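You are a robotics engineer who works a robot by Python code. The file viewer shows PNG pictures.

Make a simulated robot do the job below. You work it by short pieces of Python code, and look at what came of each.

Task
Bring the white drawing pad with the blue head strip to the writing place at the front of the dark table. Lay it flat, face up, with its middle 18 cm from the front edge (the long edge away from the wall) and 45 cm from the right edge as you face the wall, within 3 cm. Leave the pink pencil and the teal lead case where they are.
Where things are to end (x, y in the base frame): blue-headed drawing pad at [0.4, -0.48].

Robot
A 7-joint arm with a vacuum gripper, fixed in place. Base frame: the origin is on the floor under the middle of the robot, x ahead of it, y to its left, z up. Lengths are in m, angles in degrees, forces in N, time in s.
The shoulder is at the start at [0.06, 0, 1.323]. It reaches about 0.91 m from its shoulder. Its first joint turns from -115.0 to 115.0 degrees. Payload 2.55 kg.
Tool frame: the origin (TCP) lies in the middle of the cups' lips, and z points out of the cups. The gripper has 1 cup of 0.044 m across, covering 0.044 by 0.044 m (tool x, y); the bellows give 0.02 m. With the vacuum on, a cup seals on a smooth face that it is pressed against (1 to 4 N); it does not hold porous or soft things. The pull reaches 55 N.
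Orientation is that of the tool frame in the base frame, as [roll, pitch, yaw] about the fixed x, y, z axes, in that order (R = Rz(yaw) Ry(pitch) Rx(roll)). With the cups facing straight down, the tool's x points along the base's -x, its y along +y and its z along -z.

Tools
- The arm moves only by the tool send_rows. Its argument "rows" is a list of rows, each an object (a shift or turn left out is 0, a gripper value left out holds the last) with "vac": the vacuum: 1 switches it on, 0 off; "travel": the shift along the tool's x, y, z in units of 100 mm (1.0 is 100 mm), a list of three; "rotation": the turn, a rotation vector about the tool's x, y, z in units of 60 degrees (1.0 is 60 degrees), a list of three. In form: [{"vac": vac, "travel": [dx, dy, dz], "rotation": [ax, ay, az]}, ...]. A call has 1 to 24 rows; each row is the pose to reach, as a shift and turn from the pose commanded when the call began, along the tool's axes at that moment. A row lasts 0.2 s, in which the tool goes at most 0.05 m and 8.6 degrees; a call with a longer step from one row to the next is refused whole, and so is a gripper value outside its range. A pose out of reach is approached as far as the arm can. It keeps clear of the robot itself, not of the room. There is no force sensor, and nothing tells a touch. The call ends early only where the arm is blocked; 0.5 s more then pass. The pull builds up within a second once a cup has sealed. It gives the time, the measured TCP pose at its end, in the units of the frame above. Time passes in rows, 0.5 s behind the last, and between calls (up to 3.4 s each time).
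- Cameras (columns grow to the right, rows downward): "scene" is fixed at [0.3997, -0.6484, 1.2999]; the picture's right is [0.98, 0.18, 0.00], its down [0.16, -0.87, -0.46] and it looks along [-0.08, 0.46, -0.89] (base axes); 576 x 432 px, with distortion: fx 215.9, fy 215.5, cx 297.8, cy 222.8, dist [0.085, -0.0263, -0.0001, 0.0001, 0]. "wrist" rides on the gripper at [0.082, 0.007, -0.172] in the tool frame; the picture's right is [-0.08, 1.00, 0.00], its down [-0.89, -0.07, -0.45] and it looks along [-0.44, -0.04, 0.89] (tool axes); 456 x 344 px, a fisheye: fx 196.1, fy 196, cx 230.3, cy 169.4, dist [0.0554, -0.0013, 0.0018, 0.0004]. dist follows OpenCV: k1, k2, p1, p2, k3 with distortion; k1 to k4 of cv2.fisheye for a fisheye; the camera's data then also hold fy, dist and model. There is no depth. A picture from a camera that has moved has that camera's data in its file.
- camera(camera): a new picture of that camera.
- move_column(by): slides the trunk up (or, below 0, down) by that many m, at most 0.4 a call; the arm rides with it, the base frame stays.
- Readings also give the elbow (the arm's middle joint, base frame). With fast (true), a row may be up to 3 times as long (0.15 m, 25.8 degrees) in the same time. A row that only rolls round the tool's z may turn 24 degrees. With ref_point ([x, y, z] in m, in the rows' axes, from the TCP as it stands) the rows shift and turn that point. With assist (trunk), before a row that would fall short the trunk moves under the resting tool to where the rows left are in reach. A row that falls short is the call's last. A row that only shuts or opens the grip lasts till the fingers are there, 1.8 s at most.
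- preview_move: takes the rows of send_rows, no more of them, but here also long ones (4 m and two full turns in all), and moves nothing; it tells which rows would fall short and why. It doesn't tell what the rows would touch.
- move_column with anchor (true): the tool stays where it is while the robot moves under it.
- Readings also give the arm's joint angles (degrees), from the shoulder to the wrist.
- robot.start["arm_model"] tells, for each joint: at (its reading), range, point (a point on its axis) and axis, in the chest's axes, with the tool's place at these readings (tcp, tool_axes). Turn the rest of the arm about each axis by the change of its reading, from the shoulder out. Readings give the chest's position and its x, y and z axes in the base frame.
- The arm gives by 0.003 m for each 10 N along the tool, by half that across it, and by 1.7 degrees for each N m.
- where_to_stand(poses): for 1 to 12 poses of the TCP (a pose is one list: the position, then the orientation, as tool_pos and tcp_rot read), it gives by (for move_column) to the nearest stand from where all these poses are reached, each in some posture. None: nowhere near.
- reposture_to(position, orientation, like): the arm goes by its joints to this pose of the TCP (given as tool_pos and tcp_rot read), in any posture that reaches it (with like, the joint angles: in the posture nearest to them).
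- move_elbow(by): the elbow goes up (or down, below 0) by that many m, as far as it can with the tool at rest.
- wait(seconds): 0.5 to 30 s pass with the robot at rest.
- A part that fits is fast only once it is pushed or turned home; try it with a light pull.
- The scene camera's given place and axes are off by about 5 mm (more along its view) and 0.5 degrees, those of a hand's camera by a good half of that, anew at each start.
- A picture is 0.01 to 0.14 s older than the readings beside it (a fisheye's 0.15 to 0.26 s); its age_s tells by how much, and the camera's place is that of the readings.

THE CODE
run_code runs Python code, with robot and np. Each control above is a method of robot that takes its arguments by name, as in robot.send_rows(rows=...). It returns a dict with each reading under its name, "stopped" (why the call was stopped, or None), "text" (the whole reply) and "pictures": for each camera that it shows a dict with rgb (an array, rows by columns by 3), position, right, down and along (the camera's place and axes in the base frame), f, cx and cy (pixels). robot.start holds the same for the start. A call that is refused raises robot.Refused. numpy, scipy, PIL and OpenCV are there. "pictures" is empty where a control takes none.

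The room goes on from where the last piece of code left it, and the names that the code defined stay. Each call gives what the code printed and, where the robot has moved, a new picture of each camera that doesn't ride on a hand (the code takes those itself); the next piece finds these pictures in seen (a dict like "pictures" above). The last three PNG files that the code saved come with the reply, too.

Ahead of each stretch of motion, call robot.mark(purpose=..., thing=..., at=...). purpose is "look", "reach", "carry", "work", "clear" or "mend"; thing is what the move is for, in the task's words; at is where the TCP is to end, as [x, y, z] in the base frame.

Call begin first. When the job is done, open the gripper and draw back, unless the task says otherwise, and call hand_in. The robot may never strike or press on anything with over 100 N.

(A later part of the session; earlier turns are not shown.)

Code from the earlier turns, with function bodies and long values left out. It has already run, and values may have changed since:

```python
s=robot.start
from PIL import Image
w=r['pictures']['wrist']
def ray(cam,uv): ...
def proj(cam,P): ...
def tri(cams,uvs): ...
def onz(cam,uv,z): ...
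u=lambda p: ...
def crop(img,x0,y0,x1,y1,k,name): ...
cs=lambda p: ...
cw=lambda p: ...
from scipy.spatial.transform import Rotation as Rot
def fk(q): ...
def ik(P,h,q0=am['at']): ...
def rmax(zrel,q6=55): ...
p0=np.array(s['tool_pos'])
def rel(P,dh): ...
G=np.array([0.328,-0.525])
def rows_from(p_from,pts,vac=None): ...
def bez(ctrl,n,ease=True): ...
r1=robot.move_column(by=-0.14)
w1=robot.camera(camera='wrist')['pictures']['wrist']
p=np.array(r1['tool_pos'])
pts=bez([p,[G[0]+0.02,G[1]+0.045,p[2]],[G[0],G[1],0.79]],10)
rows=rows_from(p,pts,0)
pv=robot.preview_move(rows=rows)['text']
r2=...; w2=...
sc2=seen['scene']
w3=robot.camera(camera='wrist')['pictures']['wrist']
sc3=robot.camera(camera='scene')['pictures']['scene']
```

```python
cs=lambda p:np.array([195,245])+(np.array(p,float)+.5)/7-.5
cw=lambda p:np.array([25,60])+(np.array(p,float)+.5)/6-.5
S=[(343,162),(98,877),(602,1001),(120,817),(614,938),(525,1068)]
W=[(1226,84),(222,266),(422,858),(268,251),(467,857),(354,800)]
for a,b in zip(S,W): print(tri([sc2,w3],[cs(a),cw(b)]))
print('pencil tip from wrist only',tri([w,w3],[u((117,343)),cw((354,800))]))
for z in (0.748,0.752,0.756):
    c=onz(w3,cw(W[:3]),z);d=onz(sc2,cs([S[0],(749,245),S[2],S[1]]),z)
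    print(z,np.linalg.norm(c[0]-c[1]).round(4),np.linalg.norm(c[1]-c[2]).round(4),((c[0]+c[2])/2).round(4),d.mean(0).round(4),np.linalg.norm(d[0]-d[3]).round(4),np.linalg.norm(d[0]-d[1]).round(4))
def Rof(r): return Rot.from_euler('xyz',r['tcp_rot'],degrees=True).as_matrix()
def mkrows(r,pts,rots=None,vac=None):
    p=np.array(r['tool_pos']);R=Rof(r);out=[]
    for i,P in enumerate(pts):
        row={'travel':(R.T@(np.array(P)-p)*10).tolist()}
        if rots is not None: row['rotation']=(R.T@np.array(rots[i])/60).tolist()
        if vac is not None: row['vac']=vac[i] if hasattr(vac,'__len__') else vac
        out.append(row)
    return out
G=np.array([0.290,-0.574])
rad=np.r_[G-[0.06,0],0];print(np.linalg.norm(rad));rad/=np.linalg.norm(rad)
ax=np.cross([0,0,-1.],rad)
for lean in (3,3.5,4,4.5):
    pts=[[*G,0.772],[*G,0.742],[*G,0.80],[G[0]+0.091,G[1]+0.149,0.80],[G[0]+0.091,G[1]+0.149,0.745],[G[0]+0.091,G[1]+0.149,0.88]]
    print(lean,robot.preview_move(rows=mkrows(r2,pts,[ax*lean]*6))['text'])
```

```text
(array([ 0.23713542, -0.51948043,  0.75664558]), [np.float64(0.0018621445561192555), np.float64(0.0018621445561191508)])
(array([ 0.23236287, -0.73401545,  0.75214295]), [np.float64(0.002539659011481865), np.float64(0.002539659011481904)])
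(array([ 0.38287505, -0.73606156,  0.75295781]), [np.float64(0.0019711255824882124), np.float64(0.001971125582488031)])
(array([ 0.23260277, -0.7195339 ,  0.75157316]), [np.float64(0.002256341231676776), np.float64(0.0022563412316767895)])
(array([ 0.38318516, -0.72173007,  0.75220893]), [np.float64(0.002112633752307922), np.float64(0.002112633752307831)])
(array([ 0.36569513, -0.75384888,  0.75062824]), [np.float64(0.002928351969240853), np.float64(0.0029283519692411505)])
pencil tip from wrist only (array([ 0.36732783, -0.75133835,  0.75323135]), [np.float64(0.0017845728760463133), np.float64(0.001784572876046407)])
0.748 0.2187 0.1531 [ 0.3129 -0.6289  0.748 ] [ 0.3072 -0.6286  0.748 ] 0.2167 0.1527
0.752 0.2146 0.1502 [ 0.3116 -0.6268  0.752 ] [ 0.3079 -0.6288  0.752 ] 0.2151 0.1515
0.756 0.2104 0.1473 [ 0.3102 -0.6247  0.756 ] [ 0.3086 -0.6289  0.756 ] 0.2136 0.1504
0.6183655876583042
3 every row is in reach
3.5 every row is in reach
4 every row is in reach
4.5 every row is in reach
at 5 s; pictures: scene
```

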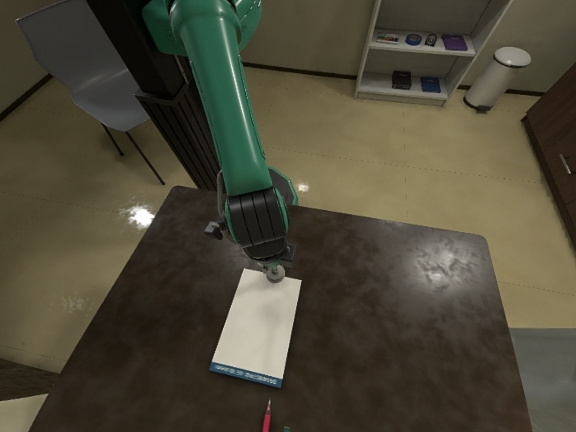

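```python
p=np.array(r2['tool_pos'])
lean=3.5
fr=np.array([0.2,0.55,0.85,1,1,1,1,1,1])
zs=[0.786,0.783,0.777,0.768,0.759,0.752,0.747,0.745,0.745]
pts=[[*(p[:2]+(G-p[:2])*f),z] for f,z in zip(fr,zs)]
rots=[ax*lean*min(1,f*1.1) for f in fr]
rows=mkrows(r2,pts,rots,[0,0,0,0,1,1,1,1,1])
pv=robot.preview_move(rows=rows)['text'];print(pv)
if 'every row' in pv:
    robot.mark(purpose='reach',thing='white drawing pad with the blue head strip',at=[*G,0.745])
    r3=robot.send_rows(rows=rows);print(r3['text'])
    w4=robot.camera(camera='wrist')['pictures']['wrist']
    Image.fromarray(w4['rgb']).resize((1368,1032),Image.LANCZOS).save('w4.png')
```

```text
every row is in reach
time_s: 7.1
tool_pos: [0.2897, -0.5703, 0.7561]
tcp_rot: [-177.0, 0.7, 180.0]
joint angles: [67.9, 86.3, 2.2, 31.8, -0.5, 57.0, -67.6]
elbow: [0.1787, -0.2892, 1.1546]
joints allow a turn about the tool's z of: [240.0, -100.0]
trunk travel left (down, up): [-0.735, 0.255]
chest position: [-0.0032, 0.0046, 1.1771]
chest axes: [[1.0, 0.0, 0.0024], [0.0, 1.0, -0.004], [-0.0024, 0.004, 1.0]]
at 7 s; pictures: scene, w4.png
```

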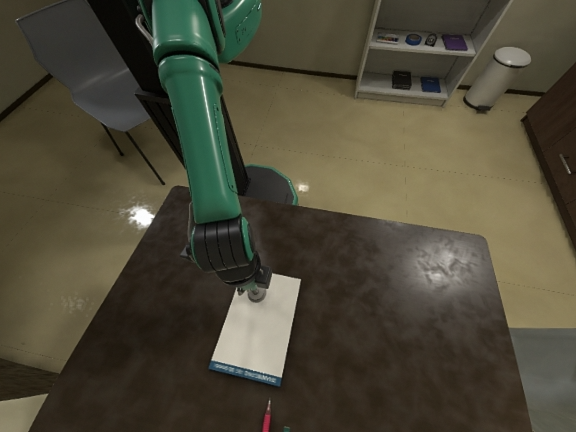

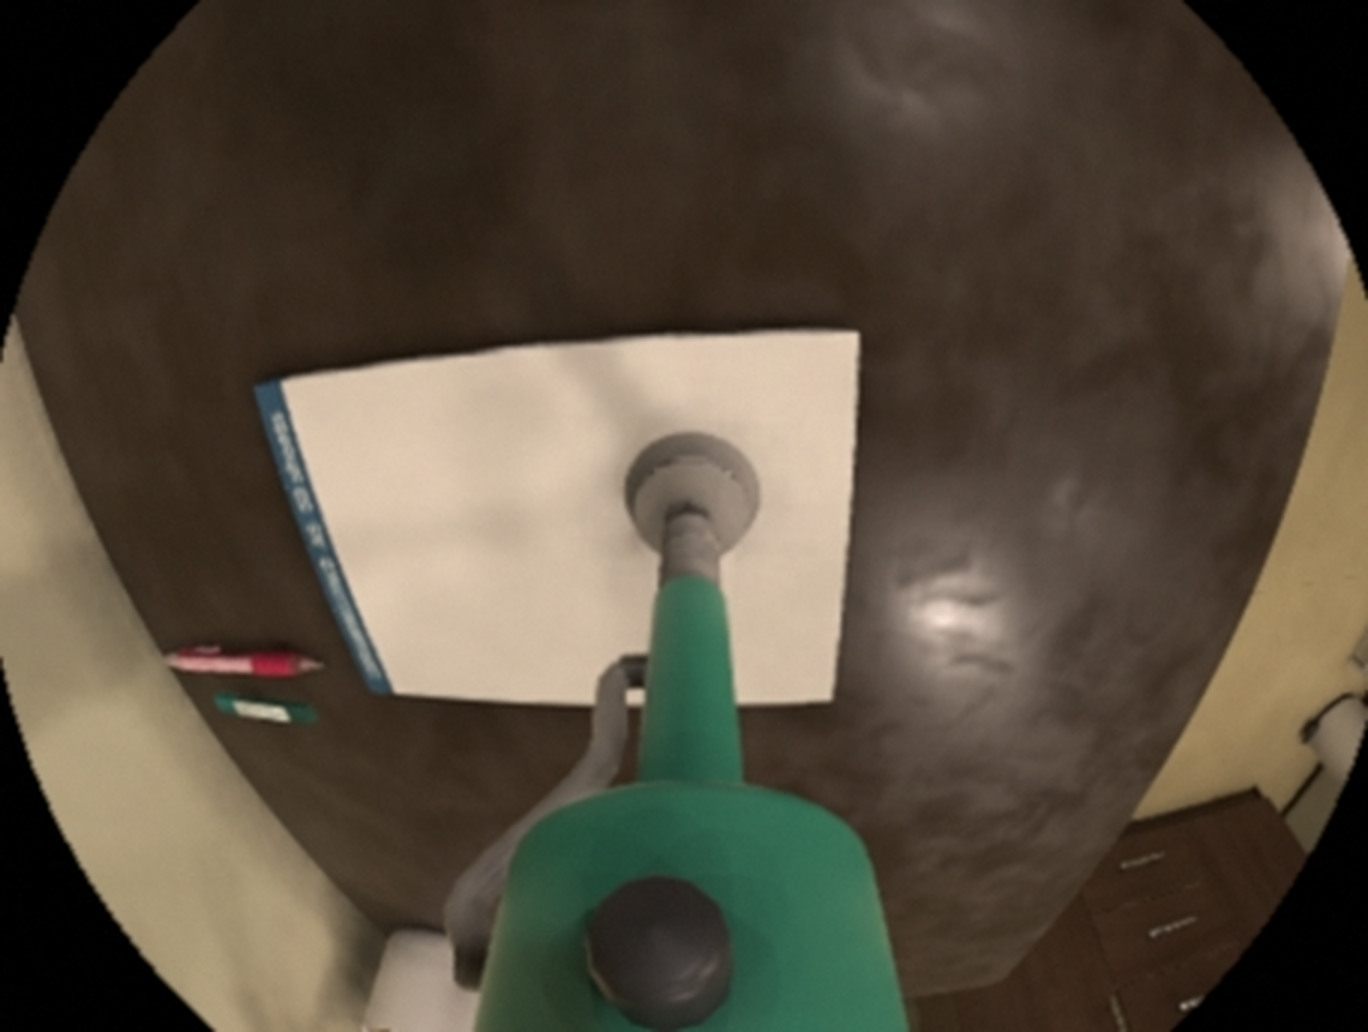

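```python
Rc=Rot.from_rotvec(np.radians(ax*lean)).as_matrix()@Rof(r2)
def drows(ds,vac=None,rots=None,R=None):
    R=Rc if R is None else R
    out=[]
    for i,d in enumerate(ds):
        row={'travel':(R.T@np.array(d,float)*10).tolist()}
        if rots is not None: row['rotation']=(R.T@np.array(rots[i])/60).tolist()
        if vac is not None: row['vac']=vac[i] if hasattr(vac,'__len__') else vac
        out.append(row)
    return out
ds=[[0,0,0.006],[0,0,0.014],[0.001,0.002,0.025],[0.004,0.007,0.038],[0.009,0.015,0.048]]
rows=drows(ds,1)
pv=robot.preview_move(rows=rows)['text'];print(pv)
if 'every row' in pv:
    robot.mark(purpose='carry',thing='white drawing pad with the blue head strip',at=[0.381,-0.424,0.755])
    r4=robot.send_rows(rows=rows);print(r4['text'])
    w5=robot.camera(camera='wrist')['pictures']['wrist']
    Image.fromarray(w5['rgb']).resize((1368,1032),Image.LANCZOS).save('w5.png')
```

```text
every row is in reach
time_s: 8.6
tool_pos: [0.2985, -0.5577, 0.7973]
tcp_rot: [-176.9, 1.2, 180.0]
joint angles: [66.7, 72.3, 8.1, 43.7, -0.1, 52.7, -66.7]
elbow: [0.1809, -0.2858, 1.2149]
joints allow a turn about the tool's z of: [240.0, -100.0]
trunk travel left (down, up): [-0.729, 0.261]
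chest position: [-0.0019, 0.004, 1.1769]
chest axes: [[1.0, 0.0, 0.0019], [0.0, 1.0, -0.0025], [-0.0019, 0.0025, 1.0]]
at 9 s; pictures: scene, w5.png
```

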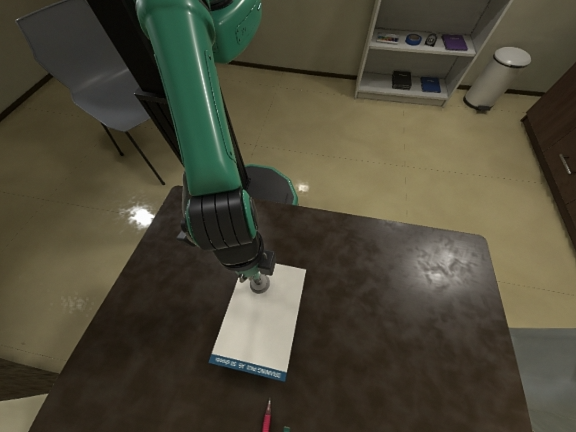

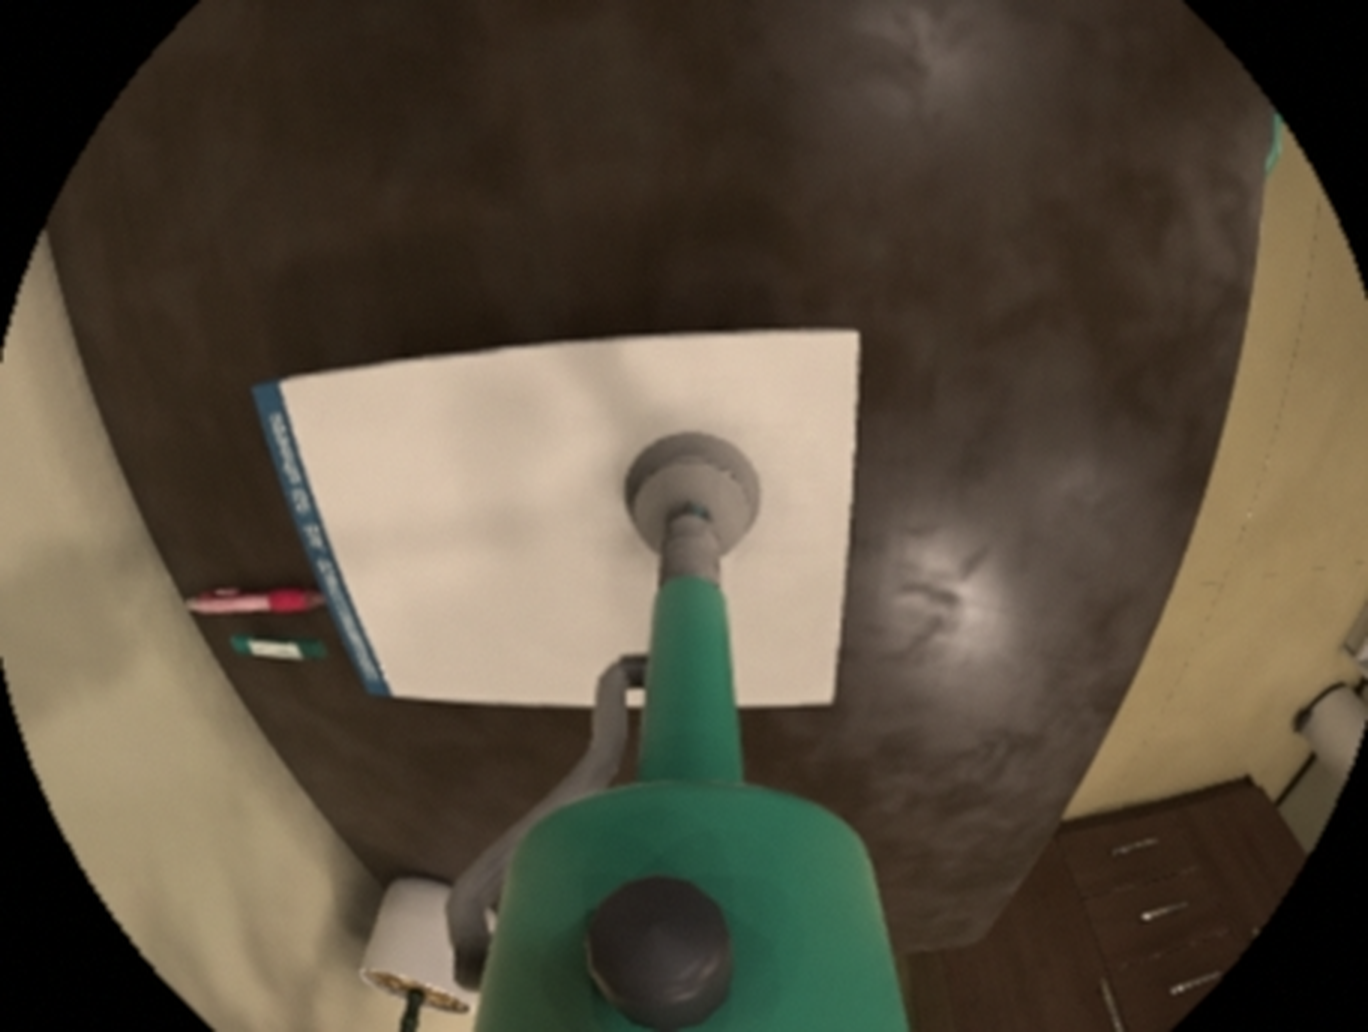

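```python
c4=onz(w4,u([(859,331),(833,701),(371,692),(255,386)]),0.756);print(c4.round(4),c4.mean(0)-r3['tool_pos'])
sc5=seen['scene']
for a,b in zip([(306.5,269),(285.5,381),(208.5,363)],[(859,331),(366,694),(252,387)]): print(tri([sc5,w5],[a,u(b)]))
c5=onz(w5,u([(859,331),(834,703),(366,694),(252,387)]),0.7975);print(c5.round(4),c5.mean(0)-r4['tool_pos'])
off=((c4.mean(0)-r3['tool_pos'])[:2]+(np.array([0.3083,-0.6288])-r3['tool_pos'][:2]))/2
T=np.array([0.399,-0.481])-off;print(off,T)
p=np.array(r4['tool_pos'])
pts=bez([p,[p[0]+0.03,p[1]+0.05,0.803],[T[0],T[1],0.805],[T[0],T[1],0.768]],7)
pts=np.vstack([pts,[*T,0.761],[*T,0.756],[*T,0.753]])
print(pts.round(4),np.linalg.norm(np.diff(np.vstack([p,pts]),axis=0),axis=1).round(3))
rows=drows(pts-p,1)
pv=robot.preview_move(rows=rows)['text'];print(pv)
if 'every row' in pv and np.linalg.norm(off-[0.0195,-0.0575])<0.008:
    robot.mark(purpose='carry',thing='white drawing pad with the blue head strip',at=[*T,0.755])
    r5=robot.send_rows(rows=rows);print(r5['text'])
    w6=robot.camera(camera='wrist')['pictures']['wrist']
    Image.fromarray(w6['rgb']).resize((1368,1032),Image.LANCZOS).save('w6.png')
```

```text
[[ 0.2366 -0.5159  0.756 ]
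 [ 0.3847 -0.5185  0.756 ]
 [ 0.381  -0.7289  0.756 ]
 [ 0.2329 -0.7254  0.756 ]] [ 1.90914522e-02 -5.18672092e-02 -1.00000000e-04]
(array([ 0.38206517, -0.34253716,  0.14542444]), [np.float64(0.019036320918703234), np.float64(0.01903632091870326)])
(array([ 0.39026973, -0.71835006,  0.79995733]), [np.float64(0.0008085301676526553), np.float64(0.0008085301676529067)])
(array([ 0.24123634, -0.71680333,  0.79586796]), [np.float64(0.0023346031919163424), np.float64(0.0023346031919164235)])
[[ 0.2458 -0.5033  0.7975]
 [ 0.3952 -0.5049  0.7975]
 [ 0.3933 -0.7202  0.7975]
 [ 0.2427 -0.7133  0.7975]] [ 0.02077262 -0.05274028  0.0002    ]
[ 0.01884573 -0.0551836 ] [ 0.38015427 -0.4258164 ]
[[ 0.3063 -0.5447  0.7986]
 [ 0.3189 -0.5242  0.8   ]
 [ 0.3343 -0.4992  0.8004]
 [ 0.3507 -0.4728  0.7986]
 [ 0.366  -0.4483  0.7931]
 [ 0.3771 -0.4306  0.7817]
 [ 0.3802 -0.4258  0.768 ]
 [ 0.3802 -0.4258  0.761 ]
 [ 0.3802 -0.4258  0.756 ]
 [ 0.3802 -0.4258  0.753 ]] [0.015 0.024 0.029 0.031 0.029 0.024 0.015 0.007 0.005 0.003]
every row is in reach
time_s: 10.9
tool_pos: [0.3805, -0.4246, 0.756]
tcp_rot: [-177.1, 0.7, 180.0]
joint angles: [52.4, 59.5, 19.9, 61.7, -2.0, 36.3, -50.8]
elbow: [0.2409, -0.2353, 1.2521]
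joints allow a turn about the tool's z of: [220.0, -120.0]
trunk travel left (down, up): [-0.729, 0.261]
chest position: [-0.0019, 0.0037, 1.1774]
chest axes: [[1.0, 0.0001, 0.0024], [-0.0001, 1.0, -0.003], [-0.0024, 0.003, 1.0]]
at 11 s; pictures: scene, w6.png
```

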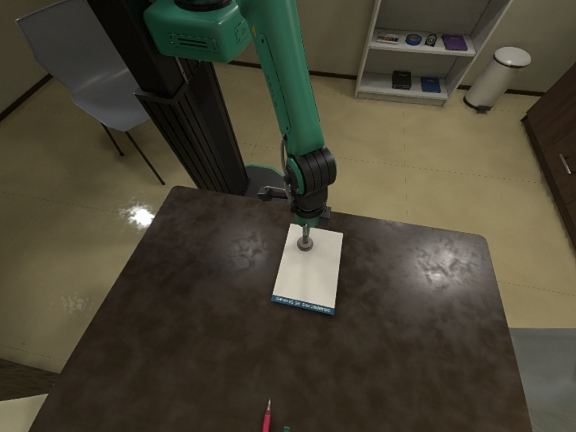

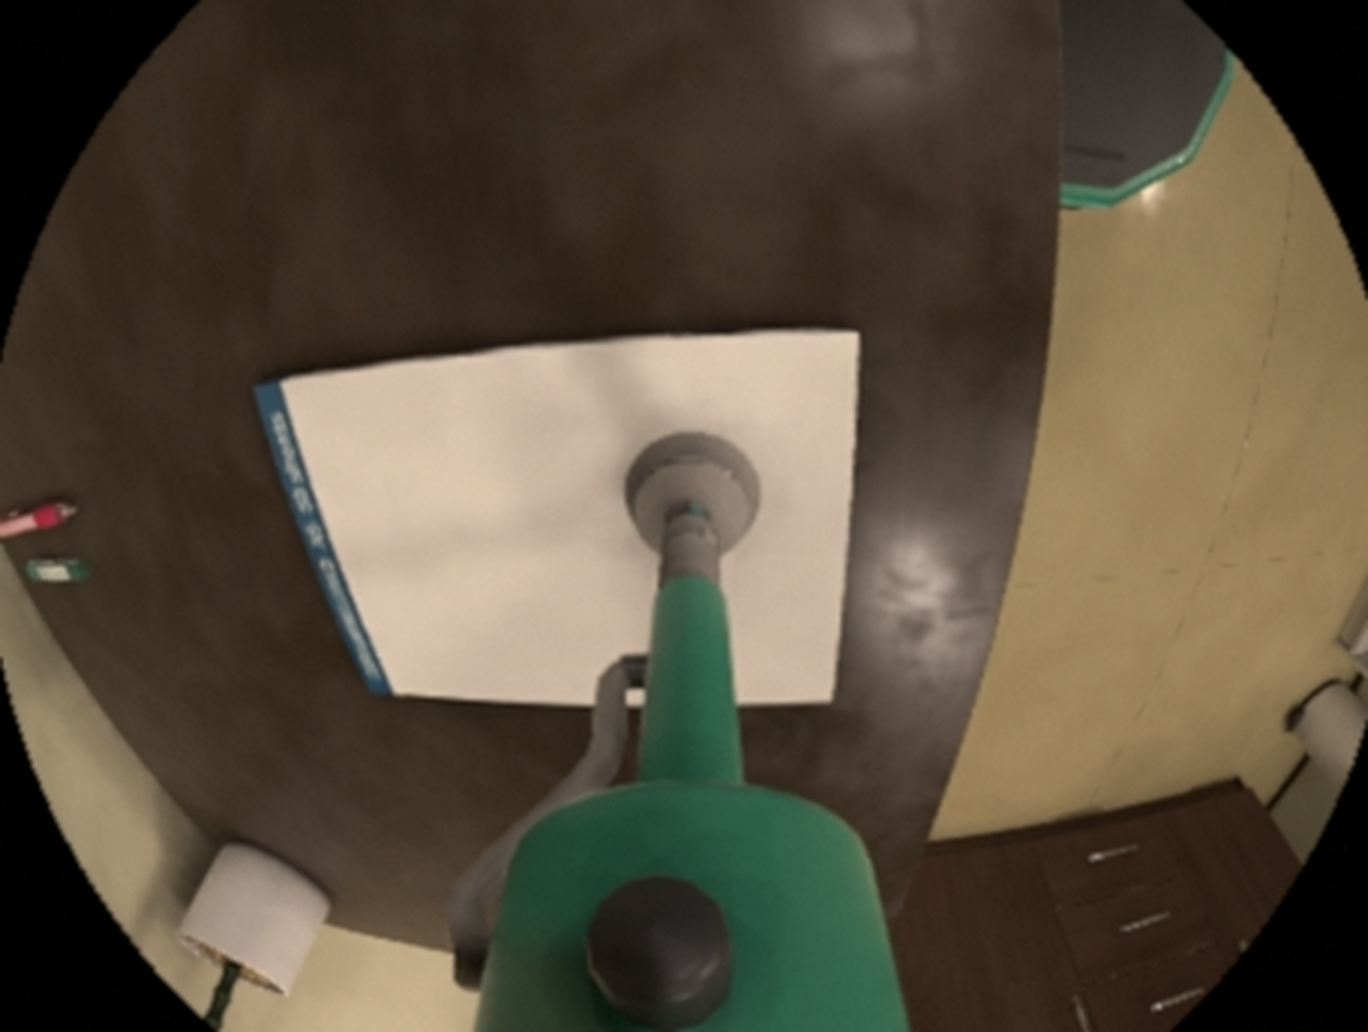

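```python
c6=onz(w6,u([(859,331),(833,701),(370,692),(254,386)]),0.756).mean(0);print(c6)
c6s=onz(seen['scene'],[(290,224.5),(343,232.5),(334.5,314.5),(271,302)],0.756).mean(0);print(c6s)
ds=[[0,0,0]]*4+[[0,0,0.006],[0,0,0.02],[0,0.003,0.045],[0,0.012,0.08],[0,0.028,0.112],[0,0.044,0.135],[0,0.052,0.145]]
rows=drows(ds,0)
pv=robot.preview_move(rows=rows)['text'];print(pv)
if 'every row' in pv and np.linalg.norm(c6[:2]-[0.4,-0.48])<0.012:
    robot.mark(purpose='clear',thing='white drawing pad with the blue head strip',at=[0.38,-0.374,0.898])
    r6=robot.send_rows(rows=rows);print(r6['text'])
    w7=robot.camera(camera='wrist')['pictures']['wrist']
    Image.fromarray(w7['rgb']).resize((1368,1032),Image.LANCZOS).save('w7.png')
    sc7=robot.camera(camera='scene')['pictures']['scene']
    Image.fromarray(sc7['rgb']).resize((1728,1296),Image.LANCZOS).save('s7.png')
```

```text
[ 0.39959345 -0.47623583  0.756     ]
[ 0.40040352 -0.48217237  0.756     ]
every row is in reach
time_s: 13.8
tool_pos: [0.3814, -0.3736, 0.898]
tcp_rot: [-176.6, 1.4, 180.0]
joint angles: [48.5, 31.8, 22.0, 82.4, -1.9, 40.3, -47.1]
elbow: [0.2117, -0.1704, 1.3743]
joints allow a turn about the tool's z of: [220.0, -120.0]
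trunk travel left (down, up): [-0.729, 0.261]
chest position: [0.0007, 0.0003, 1.177]
chest axes: [[1.0, 0.0, -0.0005], [0.0, 1.0, 0.0003], [0.0005, -0.0003, 1.0]]
at 14 s; pictures: scene, w7.png, s7.png
```

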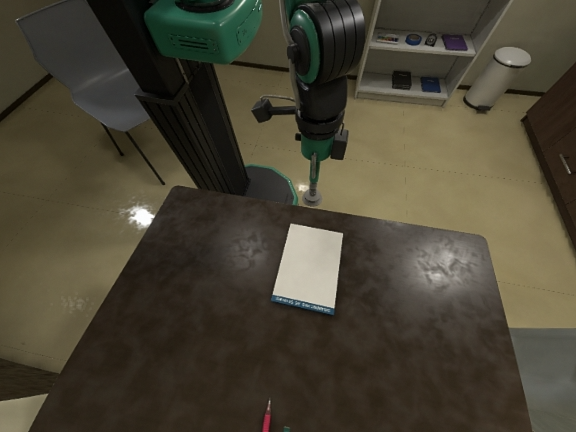

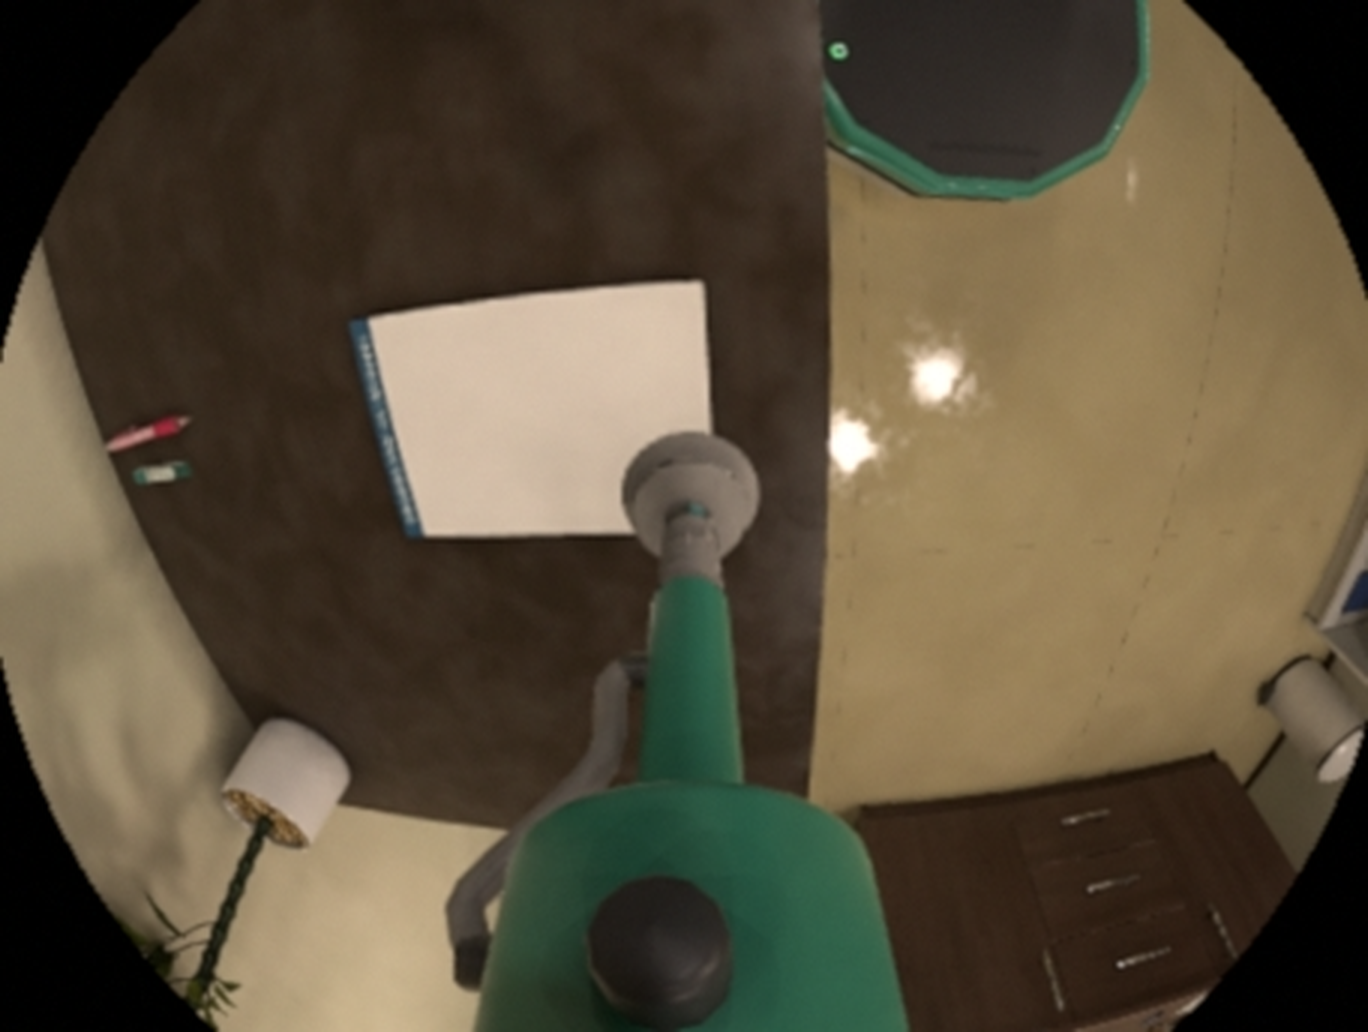

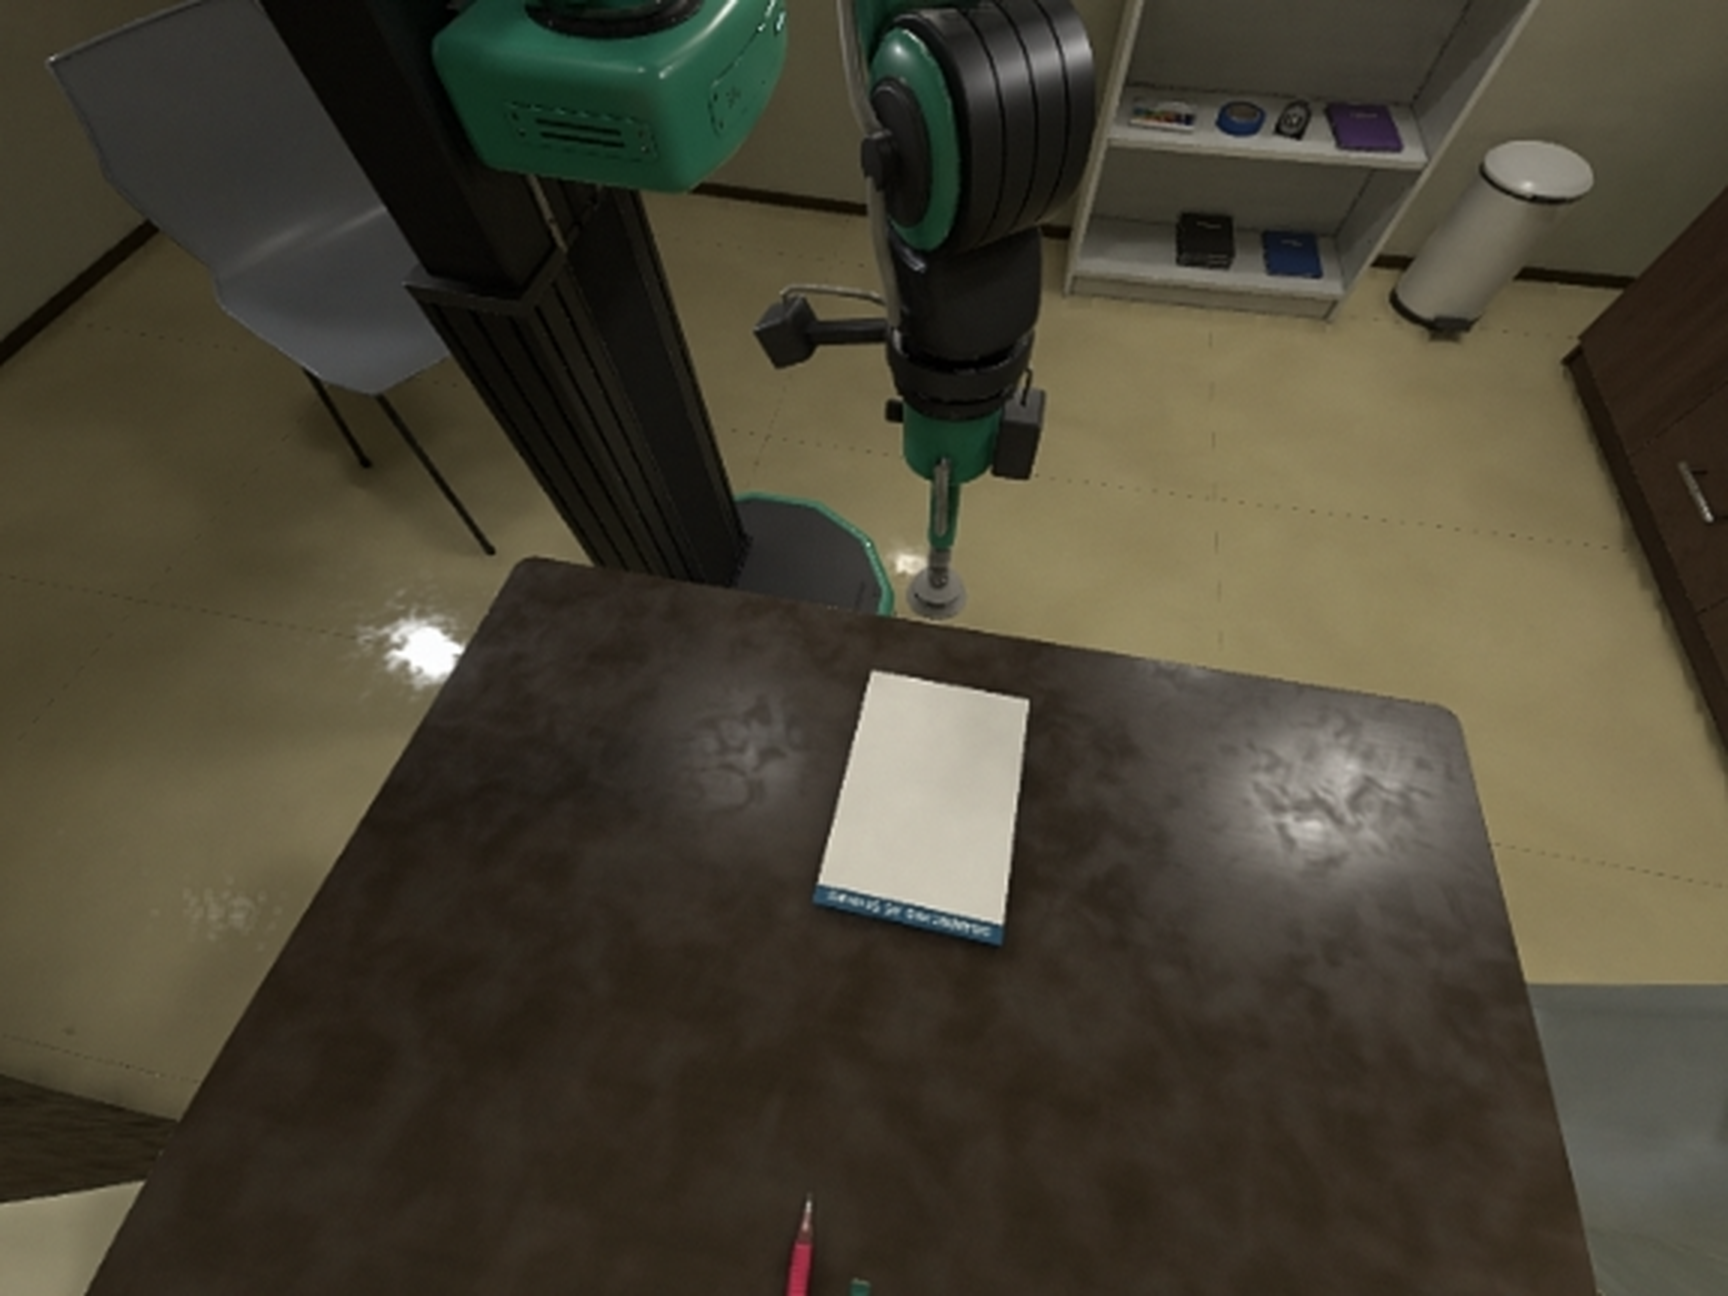

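```python
c=onz(sc7,u([(872,670),(1030,699),(1002,945),(812,904)]),0.756);m=c.mean(0);print(c.round(3),m.round(4))
fe=onz(sc7,u([(890,616),(1200,668)]),0.748);re=onz(sc7,u([(500,590),(400,759)]),0.748)
print('from front',fe[:,1].mean()-m[1],'from right',m[0]-re[:,0].mean())
cw7=onz(w7,u([(703,281),(406,537)]),0.756);print(cw7.mean(0).round(4))
```

```text
[[ 0.327 -0.373  0.756]
 [ 0.476 -0.376  0.756]
 [ 0.472 -0.588  0.756]
 [ 0.322 -0.586  0.756]] [ 0.3994 -0.4808  0.756 ]
from front 0.17289067049884188 from right 0.4564323444299604
[ 0.3983 -0.4772  0.756 ]
at 14 s; pictures: none, as the robot has not moved
```

Request:
hand_in()

```text
Handed in.
```

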